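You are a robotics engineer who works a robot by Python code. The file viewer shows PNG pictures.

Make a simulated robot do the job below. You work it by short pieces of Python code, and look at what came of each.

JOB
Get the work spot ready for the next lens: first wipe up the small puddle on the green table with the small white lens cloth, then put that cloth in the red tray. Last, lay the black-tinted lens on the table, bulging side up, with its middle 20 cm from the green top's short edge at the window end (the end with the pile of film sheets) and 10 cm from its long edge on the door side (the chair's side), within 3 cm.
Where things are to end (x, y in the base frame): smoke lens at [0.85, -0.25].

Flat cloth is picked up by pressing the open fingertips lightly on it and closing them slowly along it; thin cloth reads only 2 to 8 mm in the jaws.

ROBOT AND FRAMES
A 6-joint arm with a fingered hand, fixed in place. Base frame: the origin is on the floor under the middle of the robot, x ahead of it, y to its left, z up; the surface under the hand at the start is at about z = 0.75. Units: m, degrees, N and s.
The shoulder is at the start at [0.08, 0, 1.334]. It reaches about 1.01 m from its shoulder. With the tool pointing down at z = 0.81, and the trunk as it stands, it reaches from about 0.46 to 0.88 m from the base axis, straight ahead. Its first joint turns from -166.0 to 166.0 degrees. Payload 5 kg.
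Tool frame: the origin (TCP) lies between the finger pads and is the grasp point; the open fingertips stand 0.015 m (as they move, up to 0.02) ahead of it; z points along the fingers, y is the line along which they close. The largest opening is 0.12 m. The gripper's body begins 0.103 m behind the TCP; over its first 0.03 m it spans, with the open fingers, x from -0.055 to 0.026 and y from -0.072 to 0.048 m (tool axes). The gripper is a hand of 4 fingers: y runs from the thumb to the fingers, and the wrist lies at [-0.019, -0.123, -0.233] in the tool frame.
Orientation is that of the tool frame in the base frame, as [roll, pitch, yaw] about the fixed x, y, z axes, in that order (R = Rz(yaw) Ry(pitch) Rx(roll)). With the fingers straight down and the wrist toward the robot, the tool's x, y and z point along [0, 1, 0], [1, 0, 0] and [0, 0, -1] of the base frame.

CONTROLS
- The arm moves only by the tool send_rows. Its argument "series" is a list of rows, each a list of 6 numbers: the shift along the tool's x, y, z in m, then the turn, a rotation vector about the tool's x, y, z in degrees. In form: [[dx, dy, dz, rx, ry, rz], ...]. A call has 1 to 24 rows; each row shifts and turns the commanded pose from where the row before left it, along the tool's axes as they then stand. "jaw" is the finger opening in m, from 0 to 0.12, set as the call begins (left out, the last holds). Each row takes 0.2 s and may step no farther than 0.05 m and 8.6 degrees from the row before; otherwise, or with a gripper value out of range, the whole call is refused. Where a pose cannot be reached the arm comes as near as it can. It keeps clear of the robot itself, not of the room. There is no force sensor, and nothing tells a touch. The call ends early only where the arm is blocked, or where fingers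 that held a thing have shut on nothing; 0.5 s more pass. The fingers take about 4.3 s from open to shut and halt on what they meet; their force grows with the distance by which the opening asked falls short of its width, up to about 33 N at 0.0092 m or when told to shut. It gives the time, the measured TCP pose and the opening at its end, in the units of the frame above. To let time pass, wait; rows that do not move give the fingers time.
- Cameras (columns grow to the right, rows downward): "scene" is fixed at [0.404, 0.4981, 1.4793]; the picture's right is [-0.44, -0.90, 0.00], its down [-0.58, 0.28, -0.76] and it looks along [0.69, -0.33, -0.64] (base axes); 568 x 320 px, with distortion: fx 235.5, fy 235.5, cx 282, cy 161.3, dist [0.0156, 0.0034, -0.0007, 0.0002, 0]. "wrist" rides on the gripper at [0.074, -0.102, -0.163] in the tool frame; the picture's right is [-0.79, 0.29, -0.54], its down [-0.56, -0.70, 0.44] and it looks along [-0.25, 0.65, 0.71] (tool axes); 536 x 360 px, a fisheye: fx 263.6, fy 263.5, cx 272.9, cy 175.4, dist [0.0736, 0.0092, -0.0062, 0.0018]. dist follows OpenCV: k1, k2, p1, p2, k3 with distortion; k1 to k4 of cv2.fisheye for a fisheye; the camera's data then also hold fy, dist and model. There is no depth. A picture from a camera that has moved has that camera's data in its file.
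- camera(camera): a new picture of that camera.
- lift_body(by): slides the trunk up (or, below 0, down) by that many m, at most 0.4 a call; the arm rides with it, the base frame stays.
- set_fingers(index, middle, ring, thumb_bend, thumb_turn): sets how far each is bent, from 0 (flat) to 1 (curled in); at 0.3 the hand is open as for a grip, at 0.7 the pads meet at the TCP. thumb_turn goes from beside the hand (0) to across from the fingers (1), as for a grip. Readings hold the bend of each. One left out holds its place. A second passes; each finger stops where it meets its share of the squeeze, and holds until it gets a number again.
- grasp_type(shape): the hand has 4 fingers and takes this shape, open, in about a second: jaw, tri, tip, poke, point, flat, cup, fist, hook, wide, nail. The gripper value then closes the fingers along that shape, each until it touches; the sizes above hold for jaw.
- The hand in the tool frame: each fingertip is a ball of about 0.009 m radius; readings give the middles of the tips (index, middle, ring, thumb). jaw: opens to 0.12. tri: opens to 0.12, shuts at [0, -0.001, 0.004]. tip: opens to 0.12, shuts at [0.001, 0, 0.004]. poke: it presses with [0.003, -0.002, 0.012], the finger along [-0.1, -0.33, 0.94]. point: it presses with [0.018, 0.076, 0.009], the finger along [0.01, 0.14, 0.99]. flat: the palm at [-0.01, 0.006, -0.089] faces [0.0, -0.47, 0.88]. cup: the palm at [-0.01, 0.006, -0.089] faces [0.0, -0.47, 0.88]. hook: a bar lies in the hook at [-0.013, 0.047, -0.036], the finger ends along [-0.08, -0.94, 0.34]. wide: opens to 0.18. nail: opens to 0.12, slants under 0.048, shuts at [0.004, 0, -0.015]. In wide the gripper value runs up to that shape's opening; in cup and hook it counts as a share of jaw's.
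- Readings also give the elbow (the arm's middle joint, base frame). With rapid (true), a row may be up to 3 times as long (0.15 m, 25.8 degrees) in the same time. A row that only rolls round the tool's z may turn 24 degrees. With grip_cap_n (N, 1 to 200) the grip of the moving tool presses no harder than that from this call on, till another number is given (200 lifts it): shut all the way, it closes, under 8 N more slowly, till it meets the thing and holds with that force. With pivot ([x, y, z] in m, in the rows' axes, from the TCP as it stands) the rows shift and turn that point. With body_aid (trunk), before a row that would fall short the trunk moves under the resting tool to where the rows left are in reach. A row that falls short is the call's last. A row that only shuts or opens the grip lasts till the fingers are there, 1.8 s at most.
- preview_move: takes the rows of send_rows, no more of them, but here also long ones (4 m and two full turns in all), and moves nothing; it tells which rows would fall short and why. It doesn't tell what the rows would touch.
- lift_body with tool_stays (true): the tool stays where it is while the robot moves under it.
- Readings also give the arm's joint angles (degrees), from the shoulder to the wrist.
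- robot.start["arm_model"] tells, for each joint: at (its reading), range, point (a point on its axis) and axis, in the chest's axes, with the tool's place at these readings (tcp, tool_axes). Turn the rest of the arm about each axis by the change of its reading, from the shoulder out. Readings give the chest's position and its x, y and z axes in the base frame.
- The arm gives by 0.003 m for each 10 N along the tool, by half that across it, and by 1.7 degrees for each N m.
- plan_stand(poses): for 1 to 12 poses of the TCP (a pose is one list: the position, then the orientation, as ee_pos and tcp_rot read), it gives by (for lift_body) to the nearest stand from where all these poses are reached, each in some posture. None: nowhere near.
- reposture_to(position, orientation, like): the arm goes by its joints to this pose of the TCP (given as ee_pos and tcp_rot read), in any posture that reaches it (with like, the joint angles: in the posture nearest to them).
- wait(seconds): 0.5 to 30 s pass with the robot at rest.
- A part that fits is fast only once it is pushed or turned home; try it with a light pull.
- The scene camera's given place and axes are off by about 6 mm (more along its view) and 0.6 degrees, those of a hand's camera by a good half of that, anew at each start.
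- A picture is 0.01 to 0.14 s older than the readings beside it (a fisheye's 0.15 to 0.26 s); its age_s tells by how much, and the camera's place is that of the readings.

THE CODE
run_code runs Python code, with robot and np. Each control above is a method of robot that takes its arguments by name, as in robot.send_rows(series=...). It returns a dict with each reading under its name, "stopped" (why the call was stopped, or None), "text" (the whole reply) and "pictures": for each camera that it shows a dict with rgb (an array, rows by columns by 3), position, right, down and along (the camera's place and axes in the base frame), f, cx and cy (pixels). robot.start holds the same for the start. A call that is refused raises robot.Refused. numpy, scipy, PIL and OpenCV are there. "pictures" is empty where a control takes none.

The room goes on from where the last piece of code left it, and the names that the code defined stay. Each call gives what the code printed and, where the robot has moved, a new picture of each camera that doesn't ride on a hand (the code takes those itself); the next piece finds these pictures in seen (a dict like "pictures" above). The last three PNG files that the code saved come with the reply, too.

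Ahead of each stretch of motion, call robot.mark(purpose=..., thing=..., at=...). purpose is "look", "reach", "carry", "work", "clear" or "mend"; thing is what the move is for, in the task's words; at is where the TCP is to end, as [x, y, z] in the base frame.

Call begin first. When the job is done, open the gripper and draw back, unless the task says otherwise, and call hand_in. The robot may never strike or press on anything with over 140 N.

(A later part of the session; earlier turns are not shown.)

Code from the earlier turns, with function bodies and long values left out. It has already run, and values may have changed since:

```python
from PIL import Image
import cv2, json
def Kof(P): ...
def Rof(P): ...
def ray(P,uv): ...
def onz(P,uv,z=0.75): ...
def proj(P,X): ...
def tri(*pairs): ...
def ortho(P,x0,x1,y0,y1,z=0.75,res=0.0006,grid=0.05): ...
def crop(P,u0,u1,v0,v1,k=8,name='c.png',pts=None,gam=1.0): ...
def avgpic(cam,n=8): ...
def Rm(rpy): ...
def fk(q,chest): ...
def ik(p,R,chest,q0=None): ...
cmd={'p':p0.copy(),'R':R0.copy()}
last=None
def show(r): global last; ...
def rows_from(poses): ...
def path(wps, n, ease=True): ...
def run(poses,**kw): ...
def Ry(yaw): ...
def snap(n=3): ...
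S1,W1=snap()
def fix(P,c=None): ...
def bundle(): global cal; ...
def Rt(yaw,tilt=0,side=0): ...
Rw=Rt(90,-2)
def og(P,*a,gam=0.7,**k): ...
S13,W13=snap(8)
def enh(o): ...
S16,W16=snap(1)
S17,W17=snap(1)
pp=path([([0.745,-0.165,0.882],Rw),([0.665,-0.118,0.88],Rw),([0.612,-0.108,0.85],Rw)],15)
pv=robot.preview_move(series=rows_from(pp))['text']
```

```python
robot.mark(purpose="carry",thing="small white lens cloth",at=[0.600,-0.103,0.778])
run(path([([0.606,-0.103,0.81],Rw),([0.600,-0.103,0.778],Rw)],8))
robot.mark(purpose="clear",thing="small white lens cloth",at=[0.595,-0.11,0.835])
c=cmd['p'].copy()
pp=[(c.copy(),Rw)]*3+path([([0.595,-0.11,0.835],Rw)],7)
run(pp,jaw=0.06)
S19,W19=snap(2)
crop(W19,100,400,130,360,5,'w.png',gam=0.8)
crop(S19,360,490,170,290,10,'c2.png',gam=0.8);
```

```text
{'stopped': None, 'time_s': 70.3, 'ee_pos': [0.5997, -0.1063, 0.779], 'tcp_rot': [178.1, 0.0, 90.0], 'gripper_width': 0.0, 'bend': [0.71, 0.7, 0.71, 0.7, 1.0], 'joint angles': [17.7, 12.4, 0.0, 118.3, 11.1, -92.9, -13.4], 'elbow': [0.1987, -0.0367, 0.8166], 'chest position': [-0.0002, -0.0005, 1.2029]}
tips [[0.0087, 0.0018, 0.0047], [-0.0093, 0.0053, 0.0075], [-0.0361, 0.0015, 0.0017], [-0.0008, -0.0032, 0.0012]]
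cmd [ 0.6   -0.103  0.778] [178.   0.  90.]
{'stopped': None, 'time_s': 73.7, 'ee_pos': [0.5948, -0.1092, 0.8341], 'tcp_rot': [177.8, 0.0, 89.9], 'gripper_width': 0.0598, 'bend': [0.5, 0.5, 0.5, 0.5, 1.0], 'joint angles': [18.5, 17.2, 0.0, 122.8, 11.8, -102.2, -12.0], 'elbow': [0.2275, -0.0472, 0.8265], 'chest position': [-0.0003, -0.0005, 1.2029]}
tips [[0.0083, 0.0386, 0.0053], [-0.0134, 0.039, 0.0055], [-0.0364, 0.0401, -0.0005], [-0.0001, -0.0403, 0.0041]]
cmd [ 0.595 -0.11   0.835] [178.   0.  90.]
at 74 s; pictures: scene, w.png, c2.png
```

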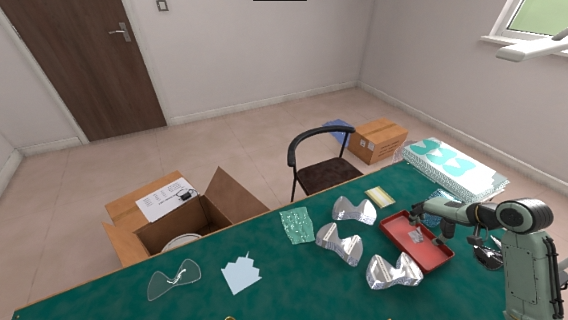

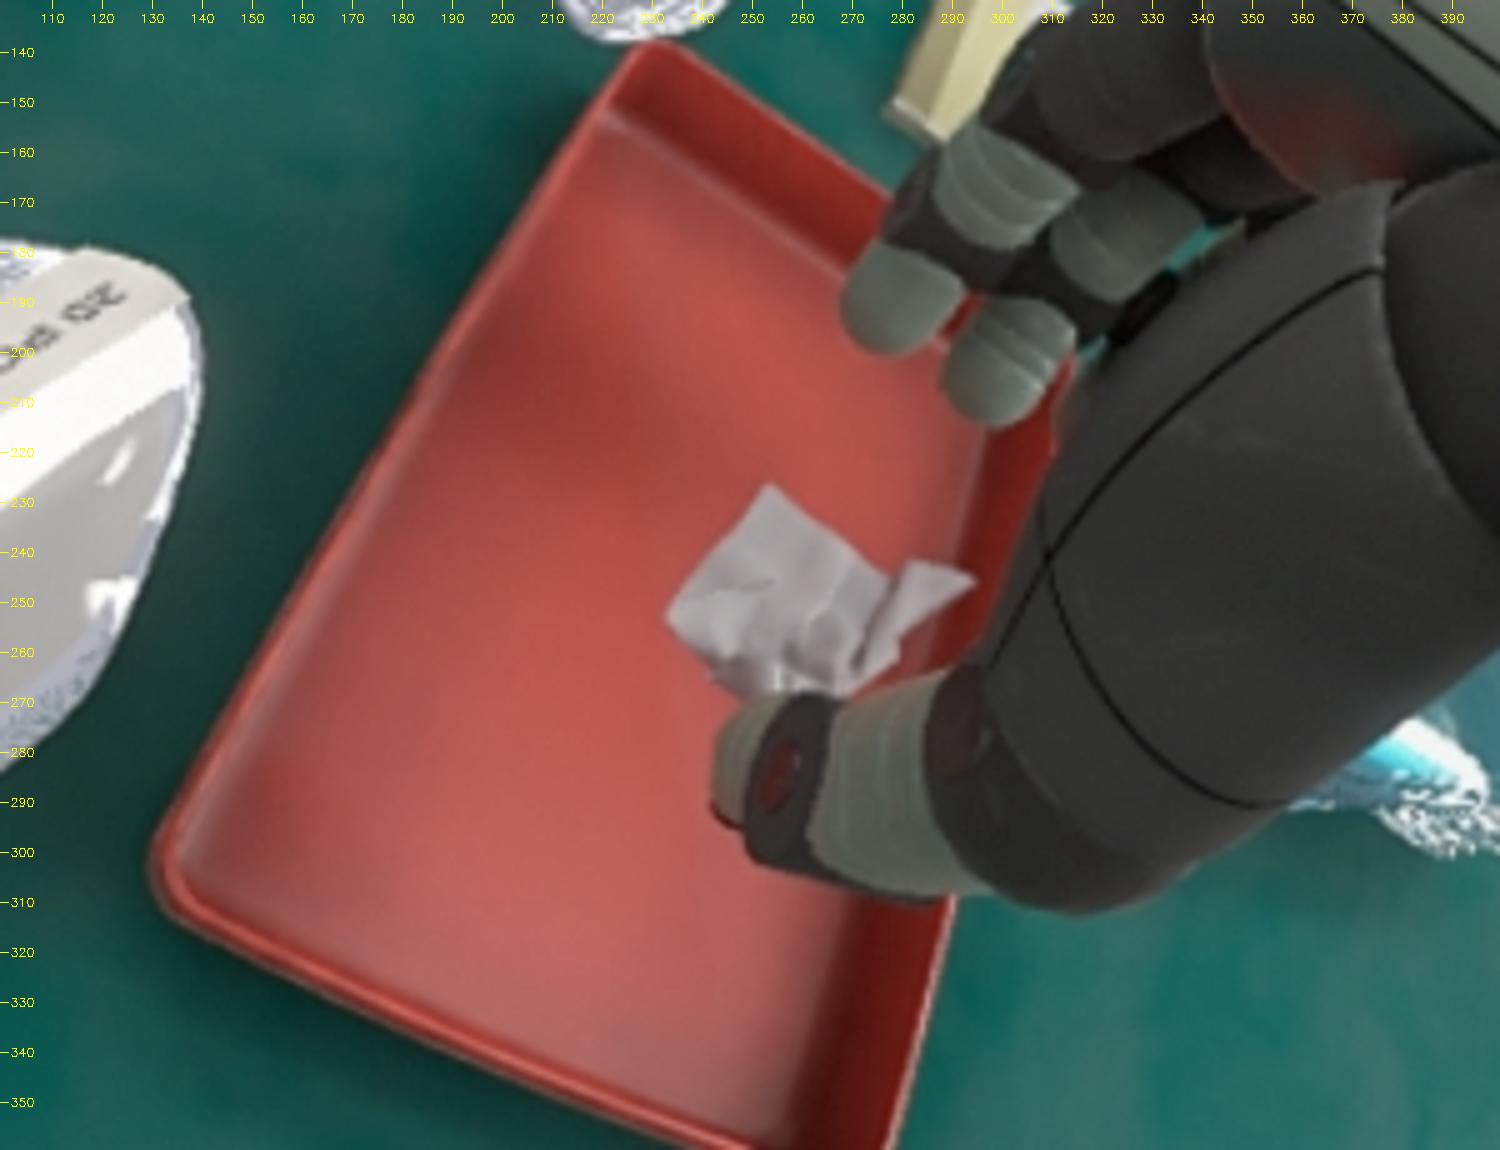

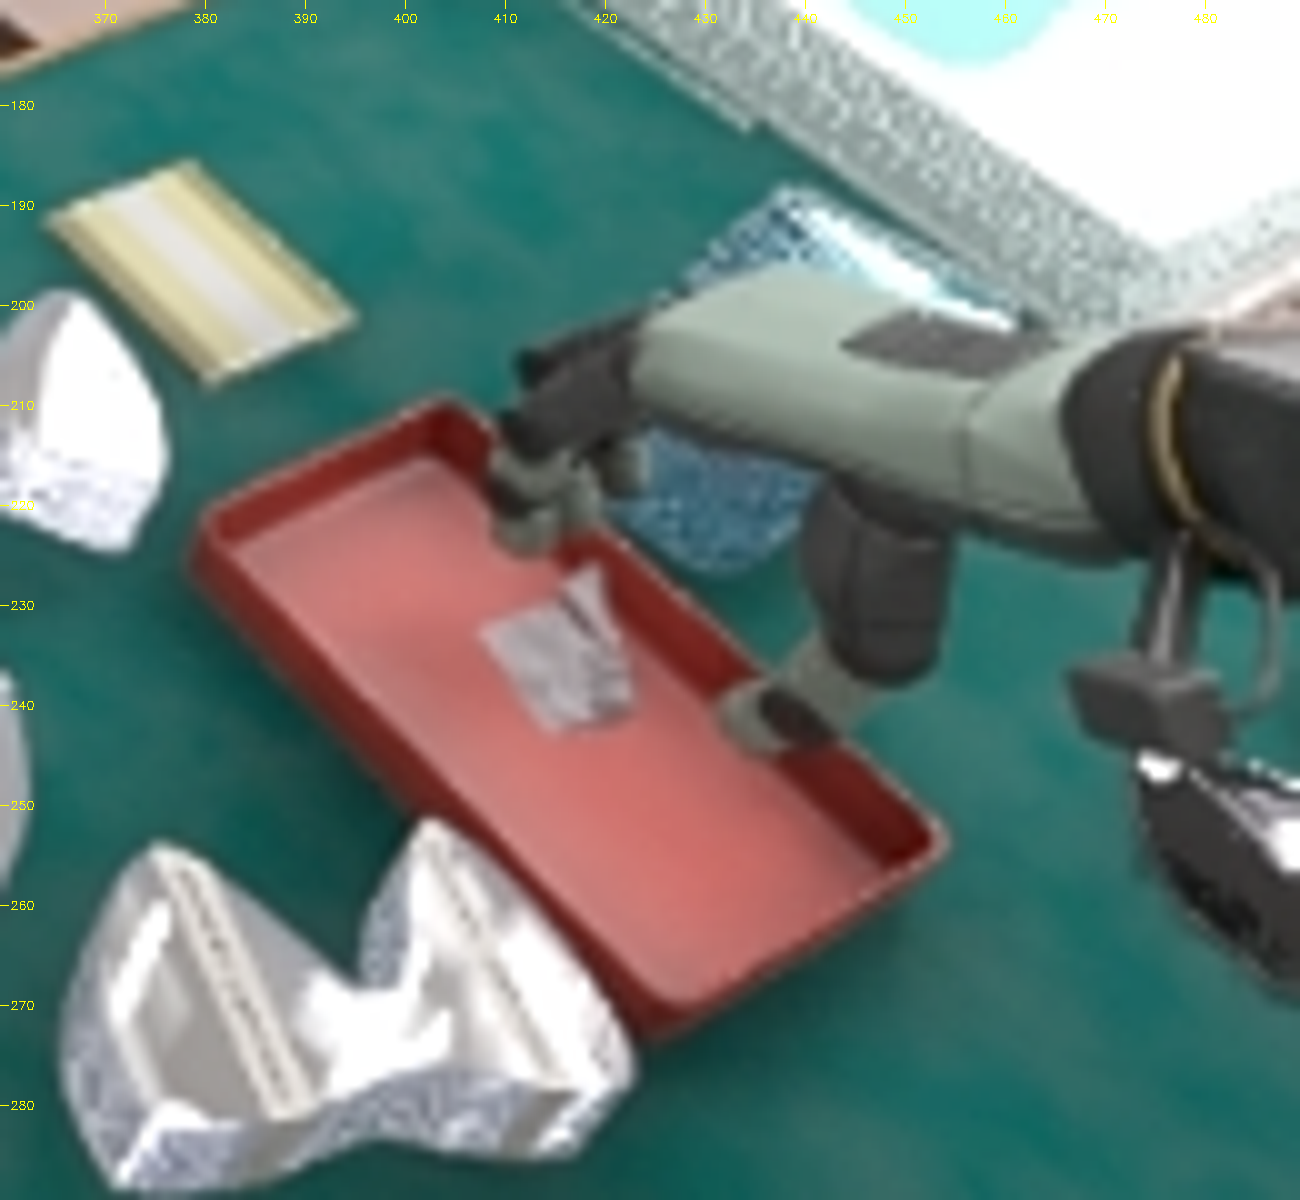

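```python
camp=W1['R'].T@(W1['position']-W1['tcp']); camR=W1['R'].T@Rof(W1)
def virt(p,R,base=W1):
    Q=dict(base); Q['position']=np.array(p)+R@camp; Q['right'],Q['down'],Q['along']=(R@camR).T; return Q
half=np.array([[0.425,0,0.772],[0.424,0.02,0.77],[0.424,0.045,0.762],[0.43,0.07,0.752],[0.45,0.076,0.75],[0.48,0.062,0.755],[0.503,0.04,0.763],[0.48,0.018,0.77],[0.452,0,0.772]])
L=np.r_[half*[1,1,1]+[0,-0.314,0],(half*[1,-1,1]+[0,-0.314,0])[::-1]]
ims=[]
for p,yaw in [((0.54,-0.18,0.845),90),((0.51,-0.215,0.845),90),((0.485,-0.245,0.84),90),((0.462,-0.272,0.835),90),((0.462,-0.272,0.80),90),((0.475,-0.30,0.84),90)]:
    im=W1['rgb'].copy(); uv=proj(fix(virt(p,Ry(yaw))),L); cv2.polylines(im,[uv.round().astype(np.int32)],True,(255,0,255),1); cv2.putText(im,str(p),(5,15),0,0.5,(255,255,0),1); ims.append(im)
    print(p,ik(np.array(p),Ry(yaw),1.203,last['joint angles']))
Image.fromarray(np.vstack([np.hstack(ims[:3]),np.hstack(ims[3:])])).save('c1.png')
Image.fromarray(og(S13,0.31,0.54,-0.45,-0.19,z=0.748,res=0.0002,grid=0.02,gam=0.6)).save('o.png')
crop(S13,460,565,220,305,13,'c2.png',gam=0.6);
```

```text
(0.54, -0.18, 0.845) (array([  30.6,   17.6,    0. ,  126.2,   19. , -109.8,  -18.6]), 0.0)
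(0.51, -0.215, 0.845) (array([  37.4,   17. ,    0. ,  127.2,   23.1, -111.6,  -22.5]), 0.0)
(0.485, -0.245, 0.84) (array([  43.2,   16.5,    0. ,  126.8,   26.4, -112.2,  -26.2]), 0.0)
(0.462, -0.272, 0.835) (array([  48.4,   16.3,    0. ,  125.9,   29.2, -112.7,  -29.8]), 0.0)
(0.462, -0.272, 0.8) (array([  48.4,   12.7,    0. ,  123.6,   28.1, -107.5,  -32.8]), 0.0)
(0.475, -0.3, 0.84) (array([  49.6,   20. ,    0. ,  120.9,   29.6, -112. ,  -31.2]), 0.0)
at 74 s; pictures: c1.png, o.png, c2.png
```

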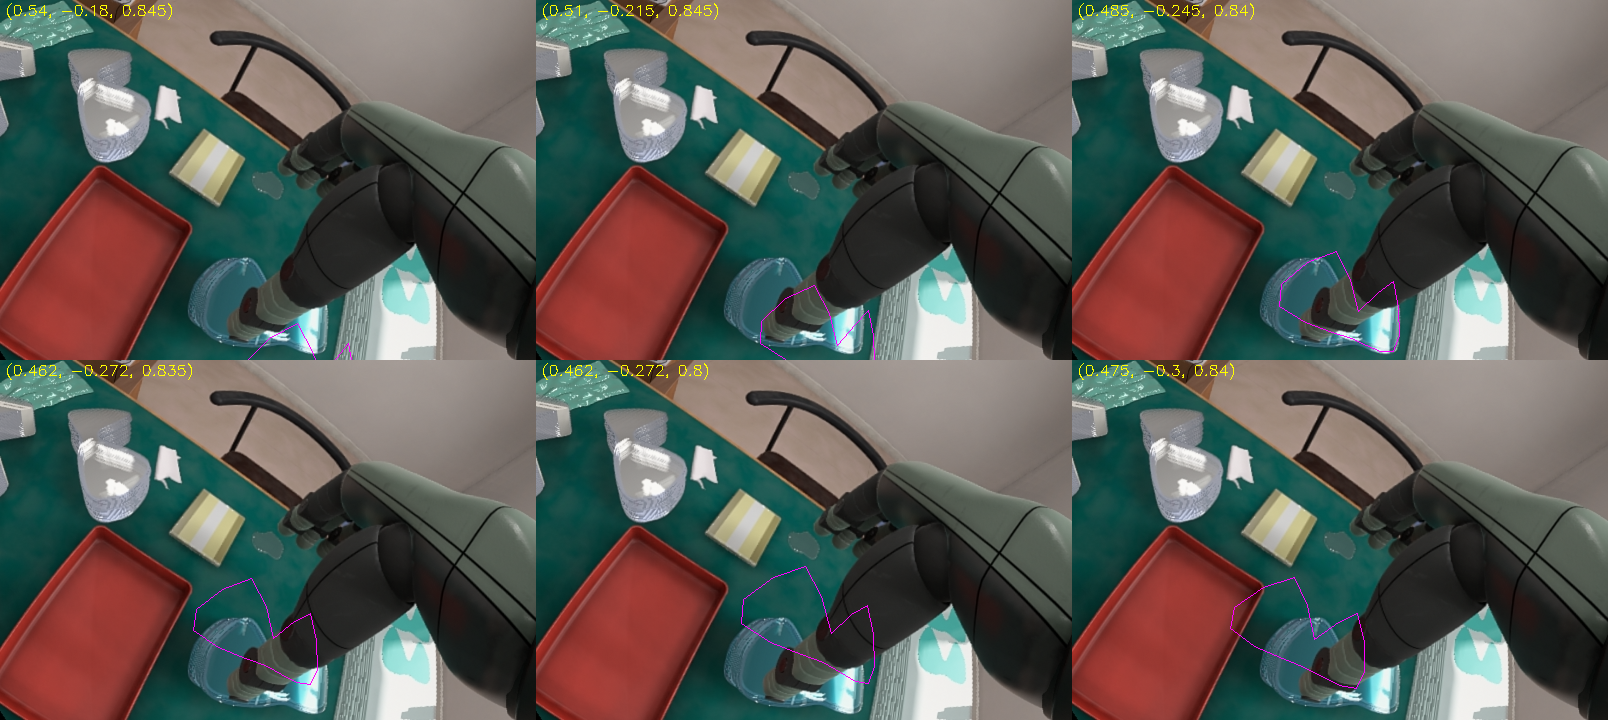

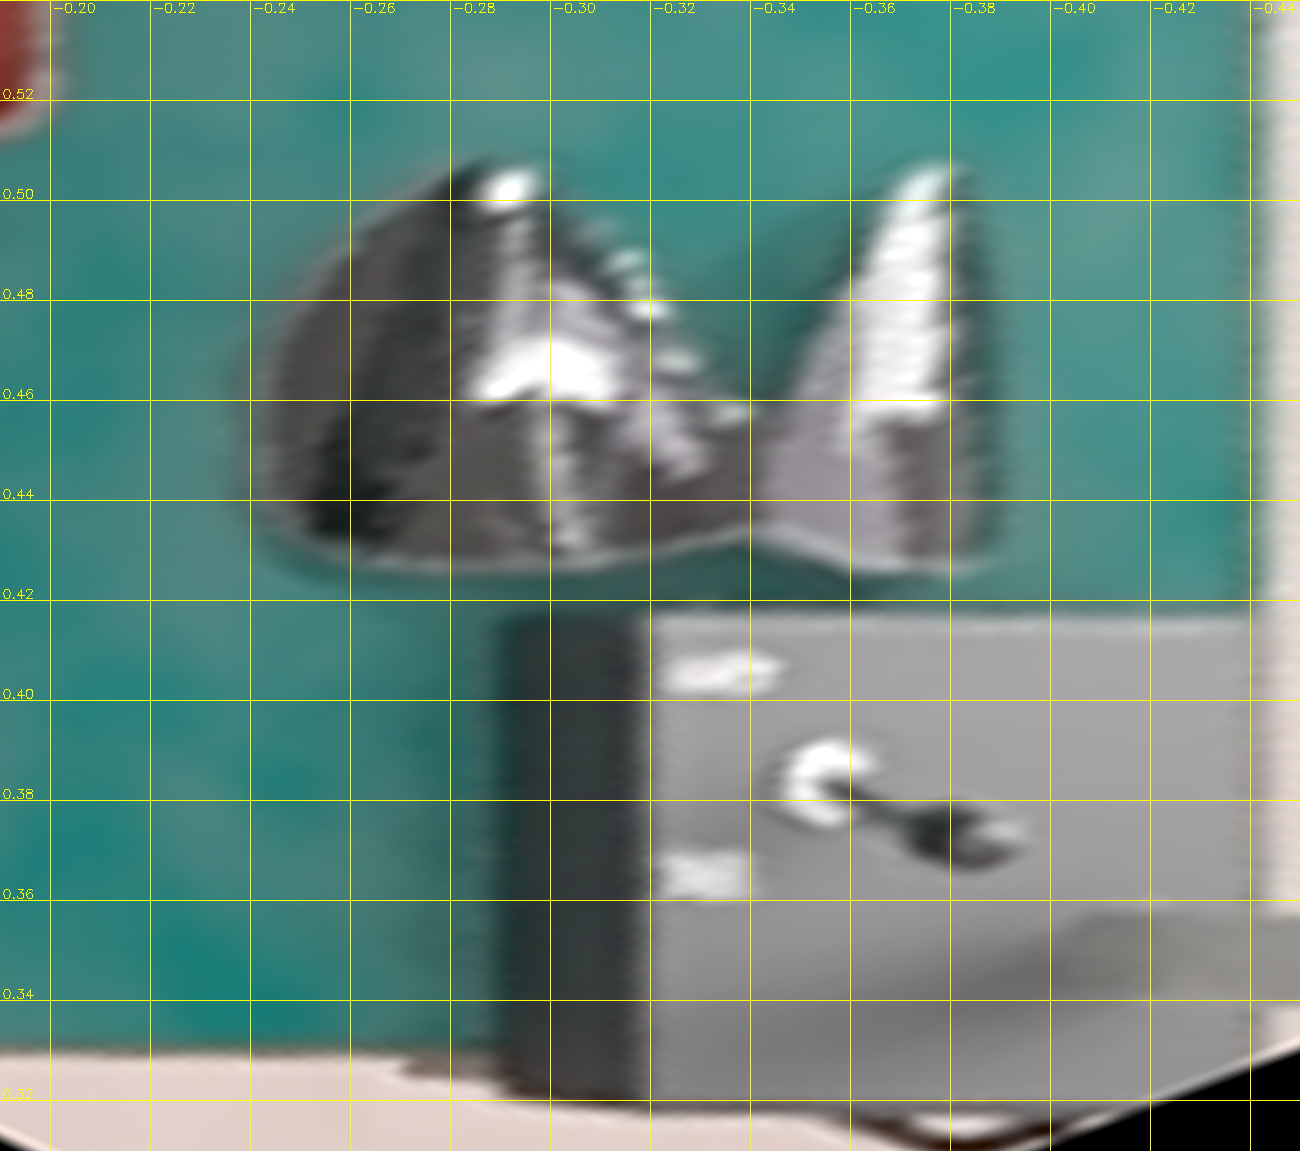

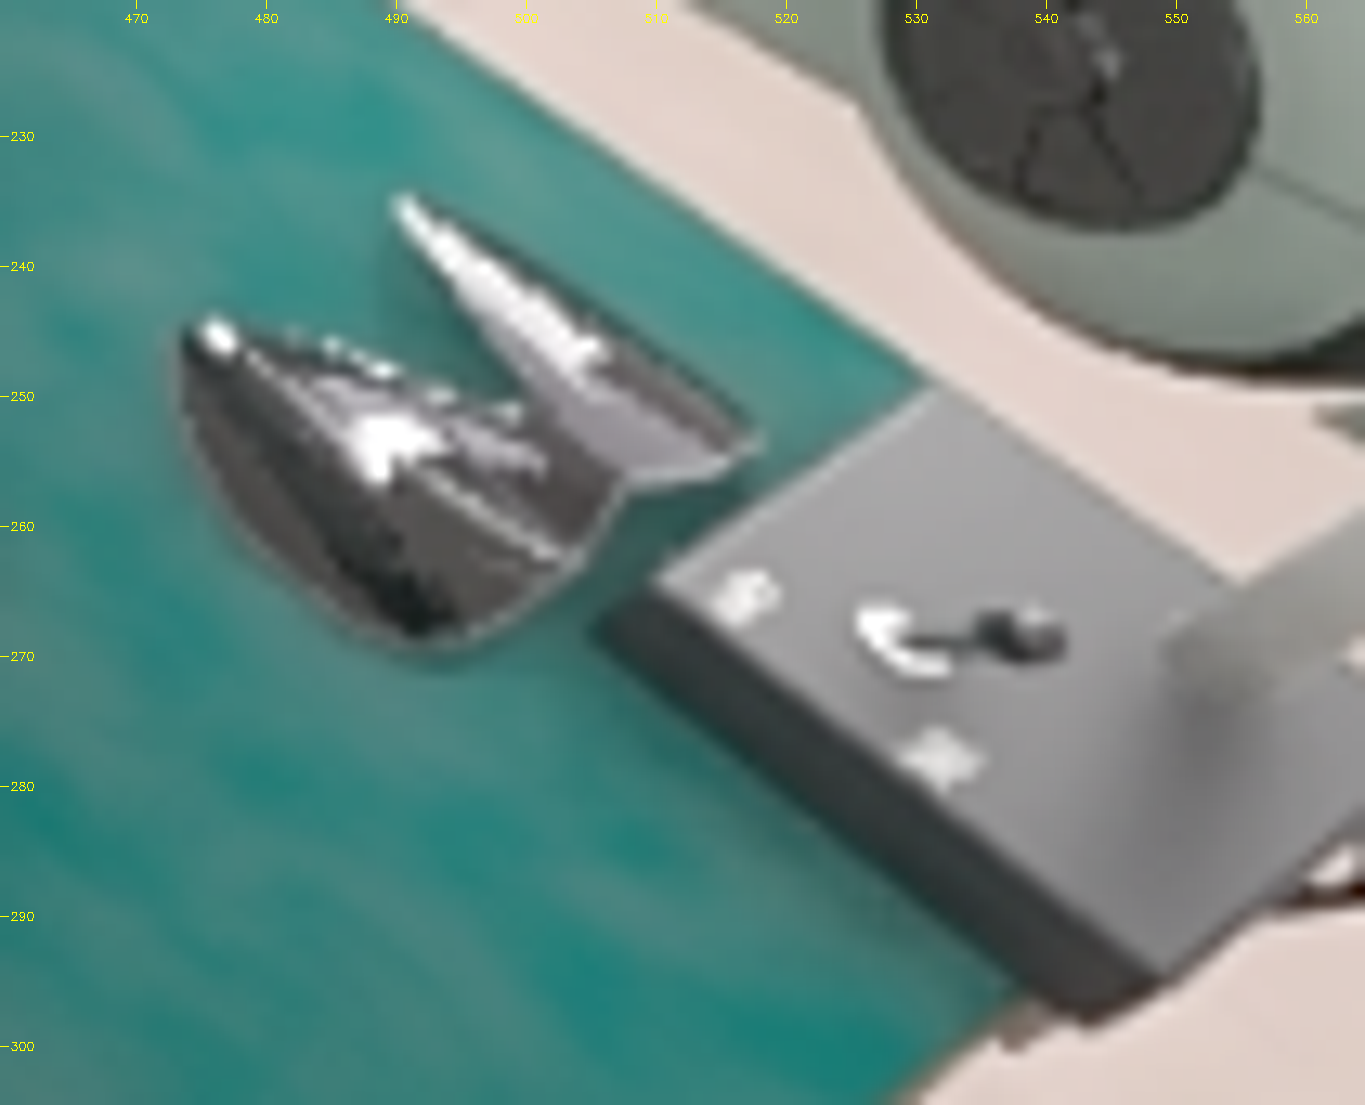

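```python
Rl=Rt(90,-2)
robot.mark(purpose="reach",thing="black-tinted lens",at=[0.465,-0.268,0.825])
pp=path([([0.52,-0.205,0.843],Rl),([0.465,-0.268,0.825],Rl)],11)
pv=robot.preview_move(series=rows_from(pp))['text']; print(pv)
if 'every row' in pv:
    run(pp,jaw=0.10)
    S20,W20=snap(3)
    crop(W20,0,536,0,360,3,'w.png',gam=0.7)
    crop(W20,170,350,190,360,7,'c1.png',gam=0.6)
    Image.fromarray(og(W20,0.35,0.56,-0.42,-0.19,z=0.762,res=0.0002,grid=0.02,gam=0.6)).save('o.png')
```

```text
every row is in reach
fingertips at the last pose, as now bent (base frame): [[0.505, -0.26, 0.821], [0.505, -0.282, 0.821], [0.506, -0.304, 0.826], [0.426, -0.268, 0.819]]
{'stopped': None, 'time_s': 76.3, 'ee_pos': [0.4657, -0.2681, 0.8236], 'tcp_rot': [177.8, -0.1, 89.9], 'gripper_width': 0.1017, 'bend': [0.37, 0.36, 0.37, 0.36, 0.98], 'joint angles': [48.5, 13.8, 0.0, 126.2, 30.0, -109.0, -30.6], 'elbow': [0.1698, -0.102, 0.8219], 'chest position': [-0.0003, -0.0006, 1.2029]}
tips [[0.0079, 0.0576, 0.0053], [-0.015, 0.0593, 0.0047], [-0.0358, 0.0587, 0.0007], [0.0002, -0.06, 0.004]]
cmd [ 0.465 -0.268  0.825] [178.   0.  90.]
at 76 s; pictures: scene, w.png, c1.png, o.png
```

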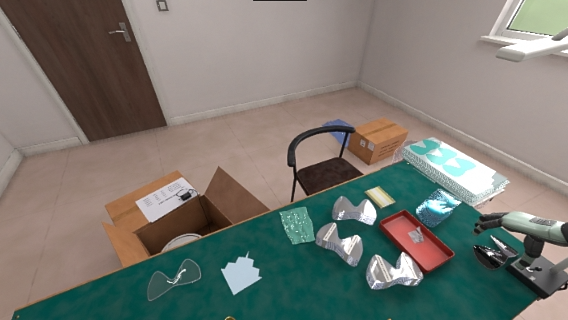

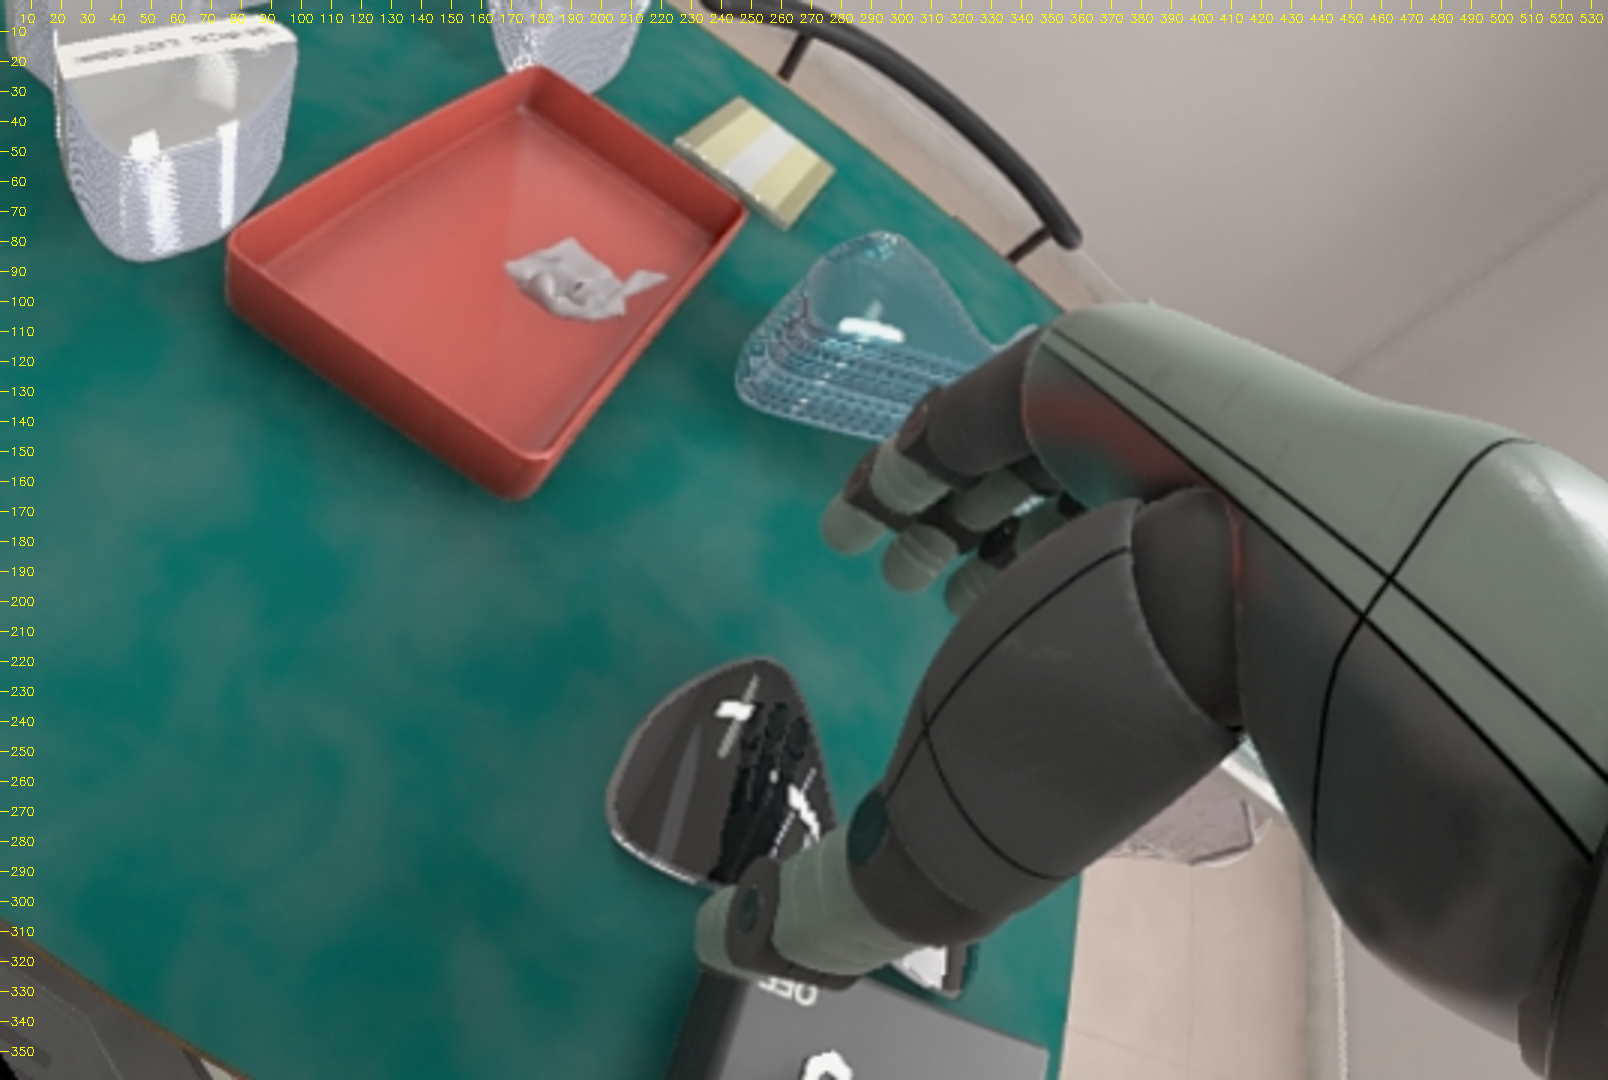

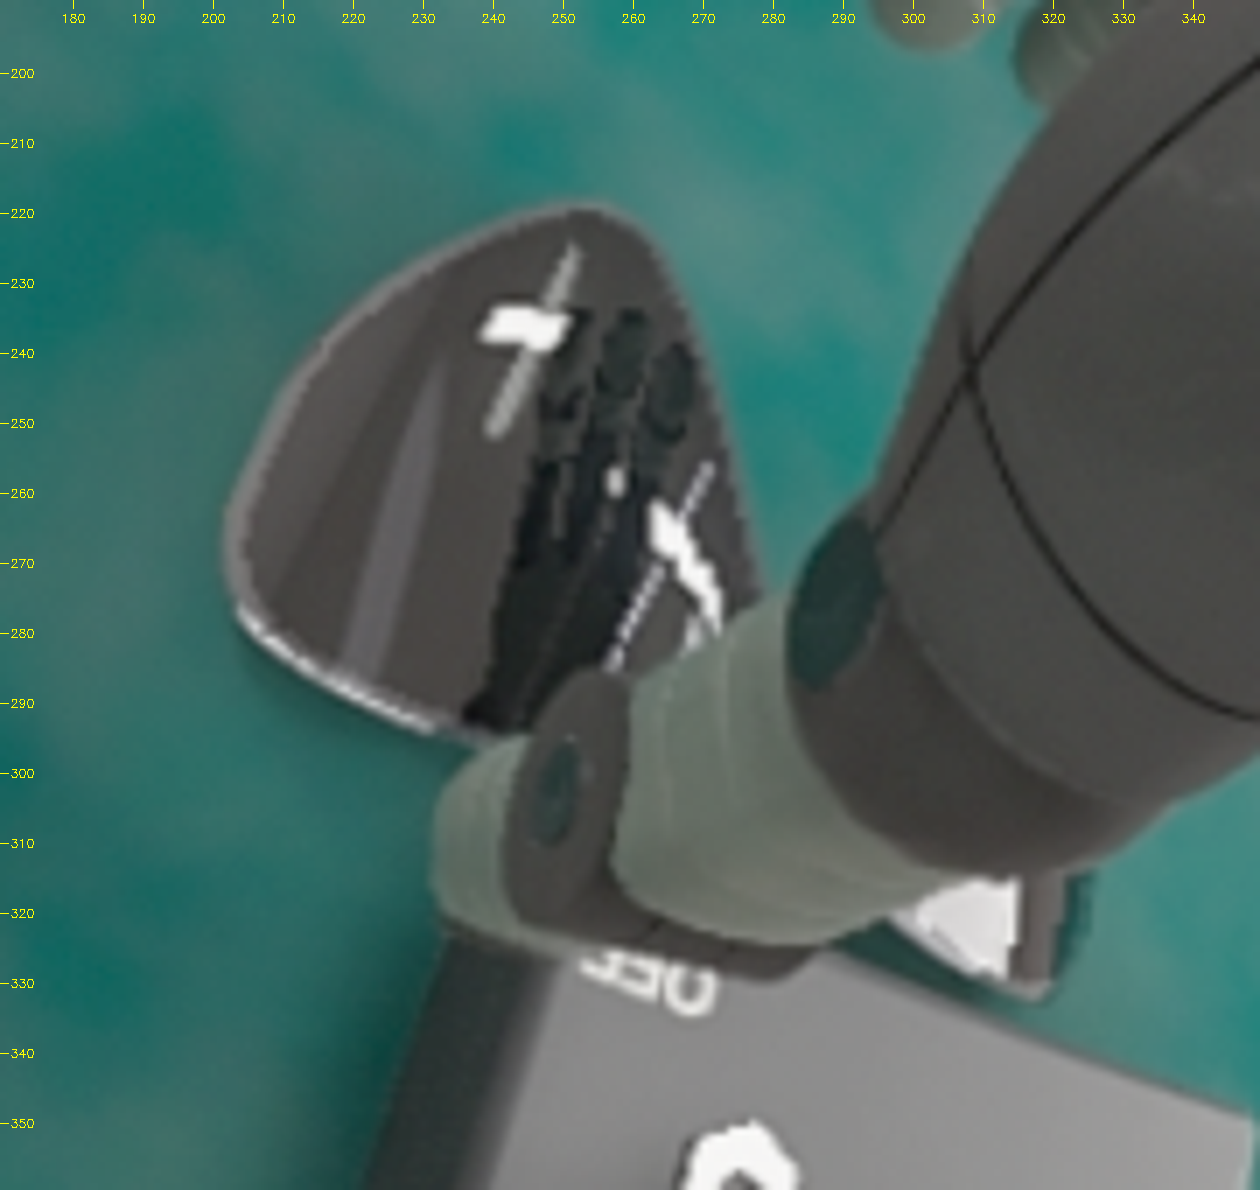

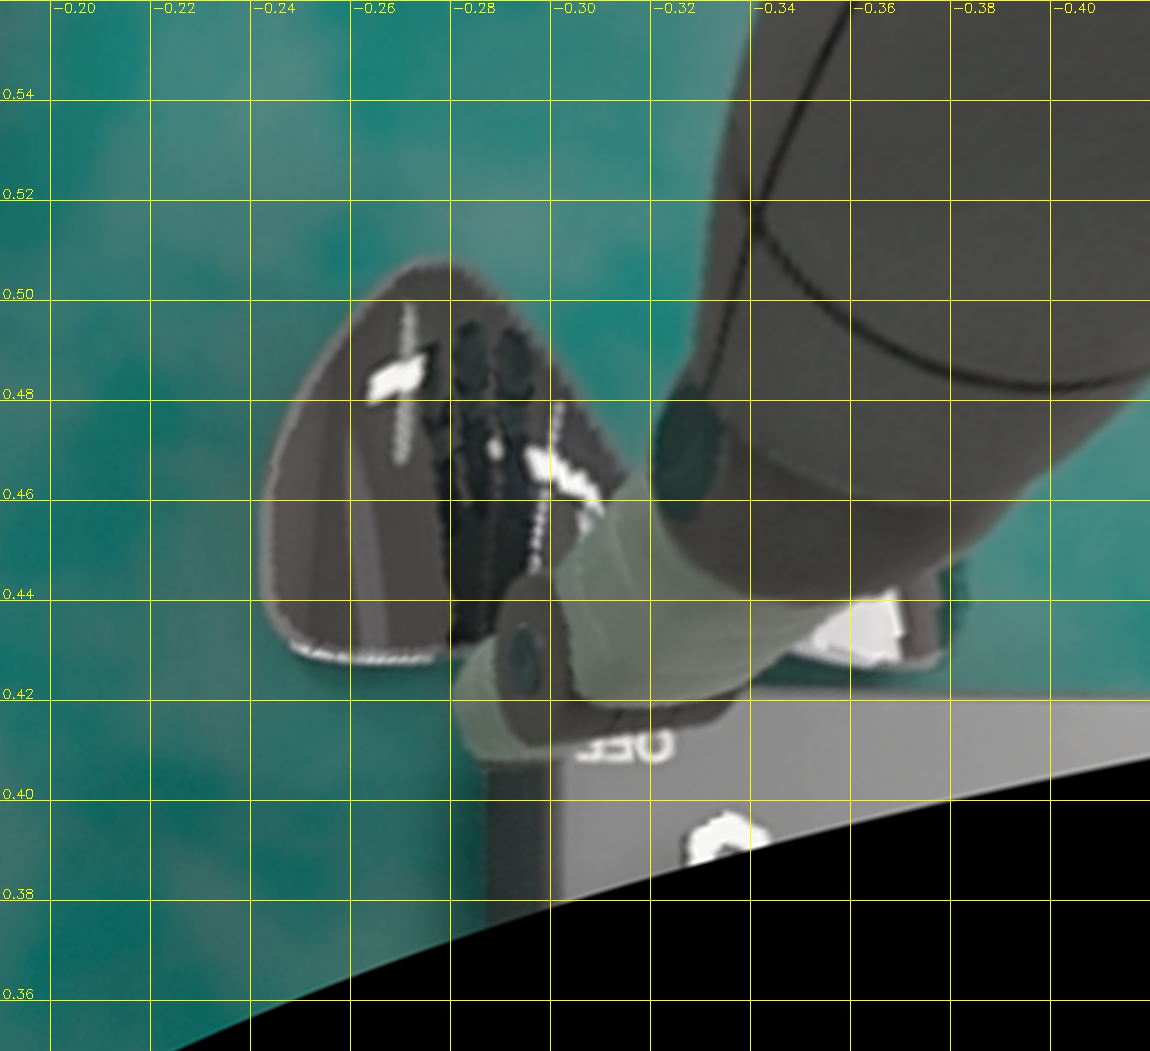

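```python
Rl2=Rt(90,-1,-8)
g=np.array([0.4645,-0.2715,0.7675])
print(g+np.array(last['fingertips'])@Rl2.T, ik(g,Rl2,1.203,last['joint angles']), ik(np.array([0.85,-0.21,0.767]),Rl2,1.203))
robot.mark(purpose="reach",thing="black-tinted lens",at=list(map(float,g)))
pp=path([([0.4645,-0.270,0.795],Rt(90,-1.2,-7)),(g,Rl2)],8)
pv=robot.preview_move(series=rows_from(pp))['text']; print(pv)
if 'every row' in pv:
    run(pp)
    S21,W21=snap(3); print(W21['tips'])
    crop(W21,190,380,150,360,6,'c1.png',gam=0.6)
    crop(S21,455,565,215,305,12,'c2.png',gam=0.6)
    Image.fromarray(og(W21,0.37,0.56,-0.42,-0.19,z=0.762,res=0.0002,grid=0.02,gam=0.6)).save('o.png')
```

```text
[[ 0.5222 -0.2643  0.7621]
 [ 0.5239 -0.2869  0.766 ]
 [ 0.5232 -0.3069  0.7728]
 [ 0.4046 -0.272   0.7625]] (array([ 45.1,   6.5,   0. , 124.9,  21.2, -97.6, -38.6]), 0.0) (array([ 17. ,  48.9,   0. ,  53.2,   4.8, -63.7, -20.4]), 0.0)
every row is in reach
fingertips at the last pose, as now bent (base frame): [[0.523, -0.264, 0.762], [0.524, -0.287, 0.765], [0.524, -0.307, 0.772], [0.405, -0.272, 0.762]]
{'stopped': None, 'time_s': 78.4, 'ee_pos': [0.4637, -0.2717, 0.7659], 'tcp_rot': [179.1, 7.6, 90.0], 'gripper_width': 0.1017, 'bend': [0.37, 0.36, 0.37, 0.36, 0.98], 'joint angles': [45.3, 6.5, 0.0, 124.6, 21.4, -97.7, -38.6], 'elbow': [0.1393, -0.0607, 0.8024], 'chest position': [-0.0003, -0.0004, 1.2029]}
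tips [[0.0079, 0.0576, 0.0053], [-0.015, 0.0593, 0.0047], [-0.0365, 0.0605, 0.0008], [0.0002, -0.06, 0.004]]
cmd [ 0.4645 -0.2715  0.7675] [179.   8.  90.]
[[ 0.5214 -0.2645  0.7605]
 [ 0.5231 -0.2871  0.7641]
 [ 0.5242 -0.3079  0.7709]
 [ 0.4038 -0.2722  0.761 ]]
at 78 s; pictures: scene, c1.png, c2.png, o.png
```

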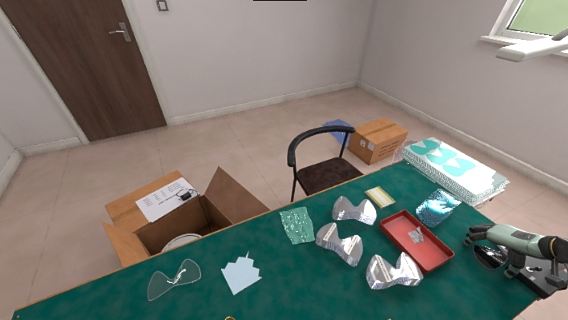

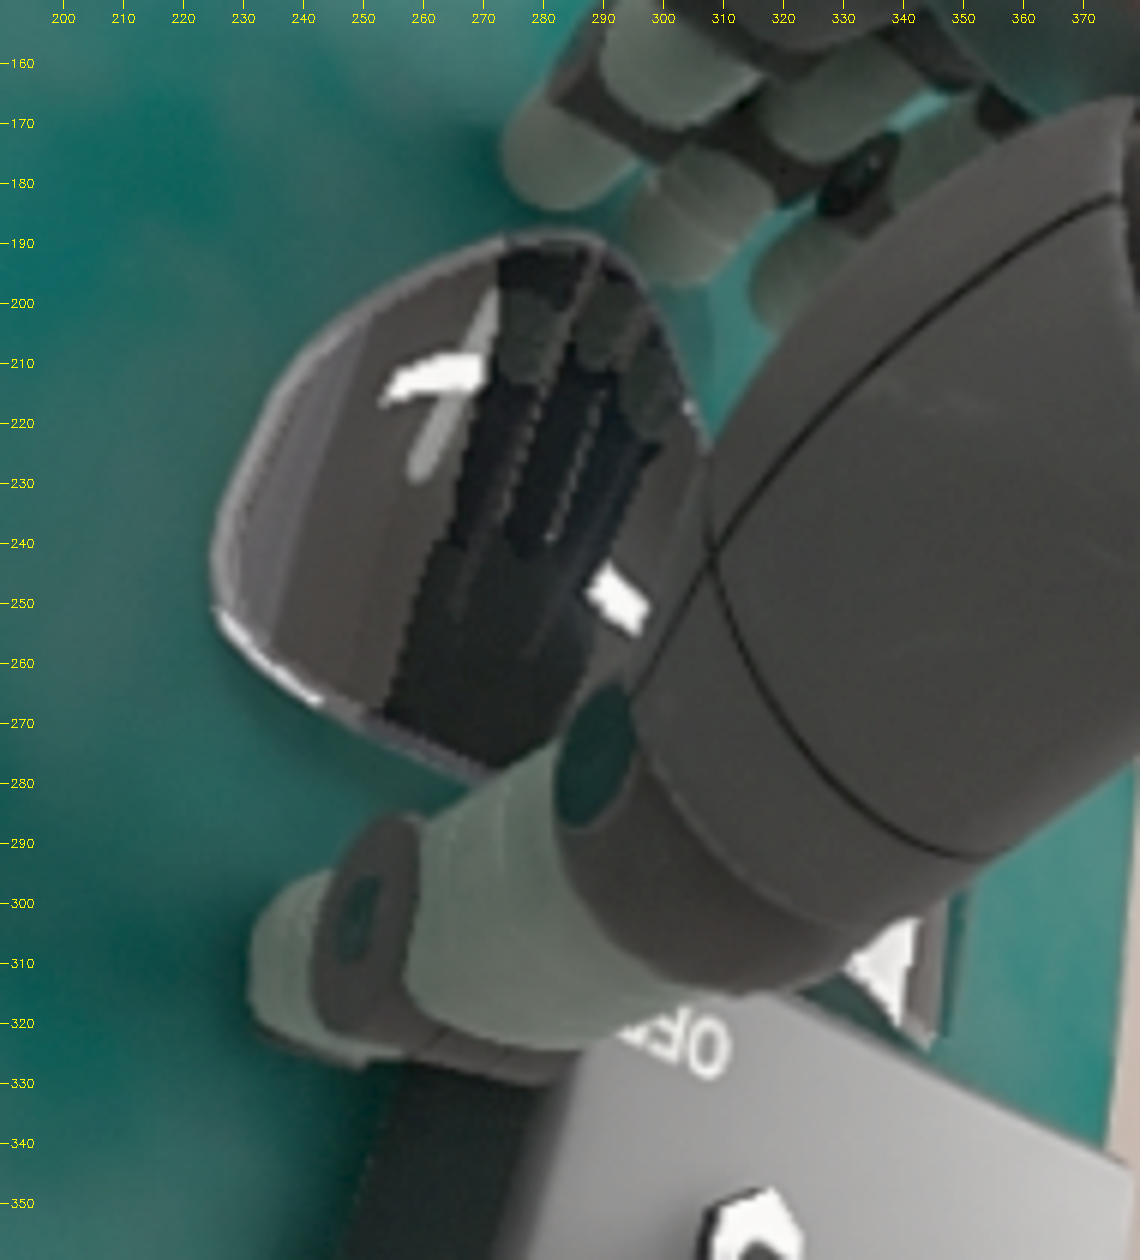

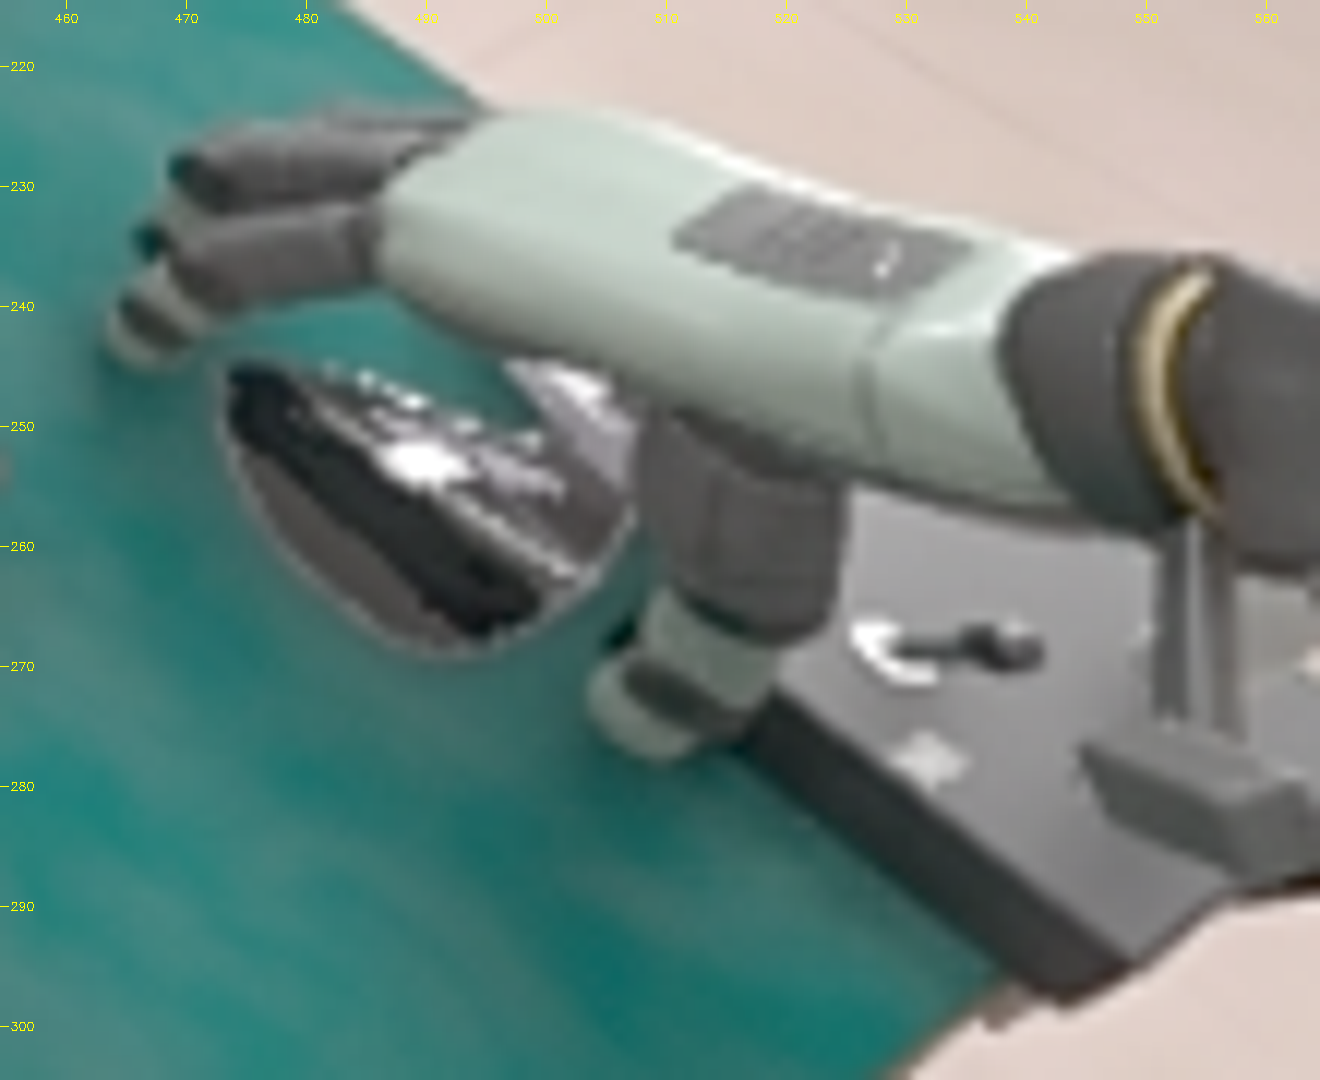

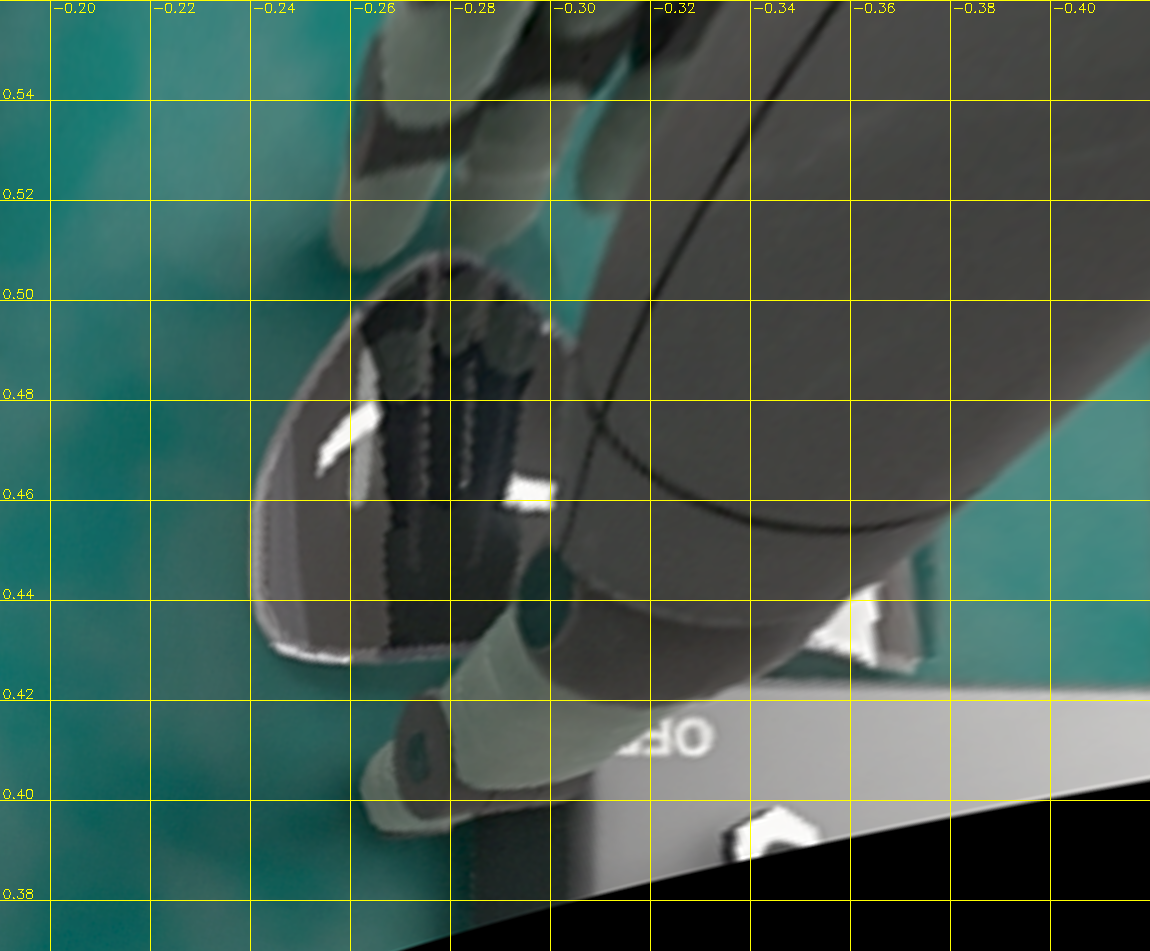

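```python
g=np.array([0.468,-0.2735,0.768])
robot.mark(purpose="reach",thing="black-tinted lens",at=list(map(float,g)))
pp=path([(g,Rl2)],3); pp+= [pp[-1]]*4
run(pp,jaw=0.062,grip_cap_n=10)
S22,W22=snap(2); print(W22['tips'])
crop(W22,190,380,150,360,6,'c1.png',gam=0.6)
crop(S22,455,565,215,305,12,'c2.png',gam=0.6);
```

```text
{'stopped': None, 'time_s': 80.3, 'ee_pos': [0.4678, -0.2738, 0.7685], 'tcp_rot': [179.1, 7.6, 90.0], 'gripper_width': 0.053, 'bend': [0.52, 0.53, 0.51, 0.54, 1.0], 'joint angles': [45.1, 7.2, 0.0, 124.1, 21.3, -97.7, -38.4], 'elbow': [0.1433, -0.0647, 0.8032], 'chest position': [-0.0003, -0.0005, 1.2029]}
tips [[0.0077, 0.036, 0.004], [-0.0148, 0.0346, 0.0036], [-0.0354, 0.0365, 0.0012], [-0.0004, -0.0314, 0.0037]]
cmd [ 0.468  -0.2735  0.768 ] [179.   8.  90.]
[[ 0.5039 -0.2666  0.7641]
 [ 0.5025 -0.2889  0.7674]
 [ 0.5043 -0.309   0.7726]
 [ 0.4365 -0.2748  0.7644]]
at 80 s; pictures: scene, c1.png, c2.png
```

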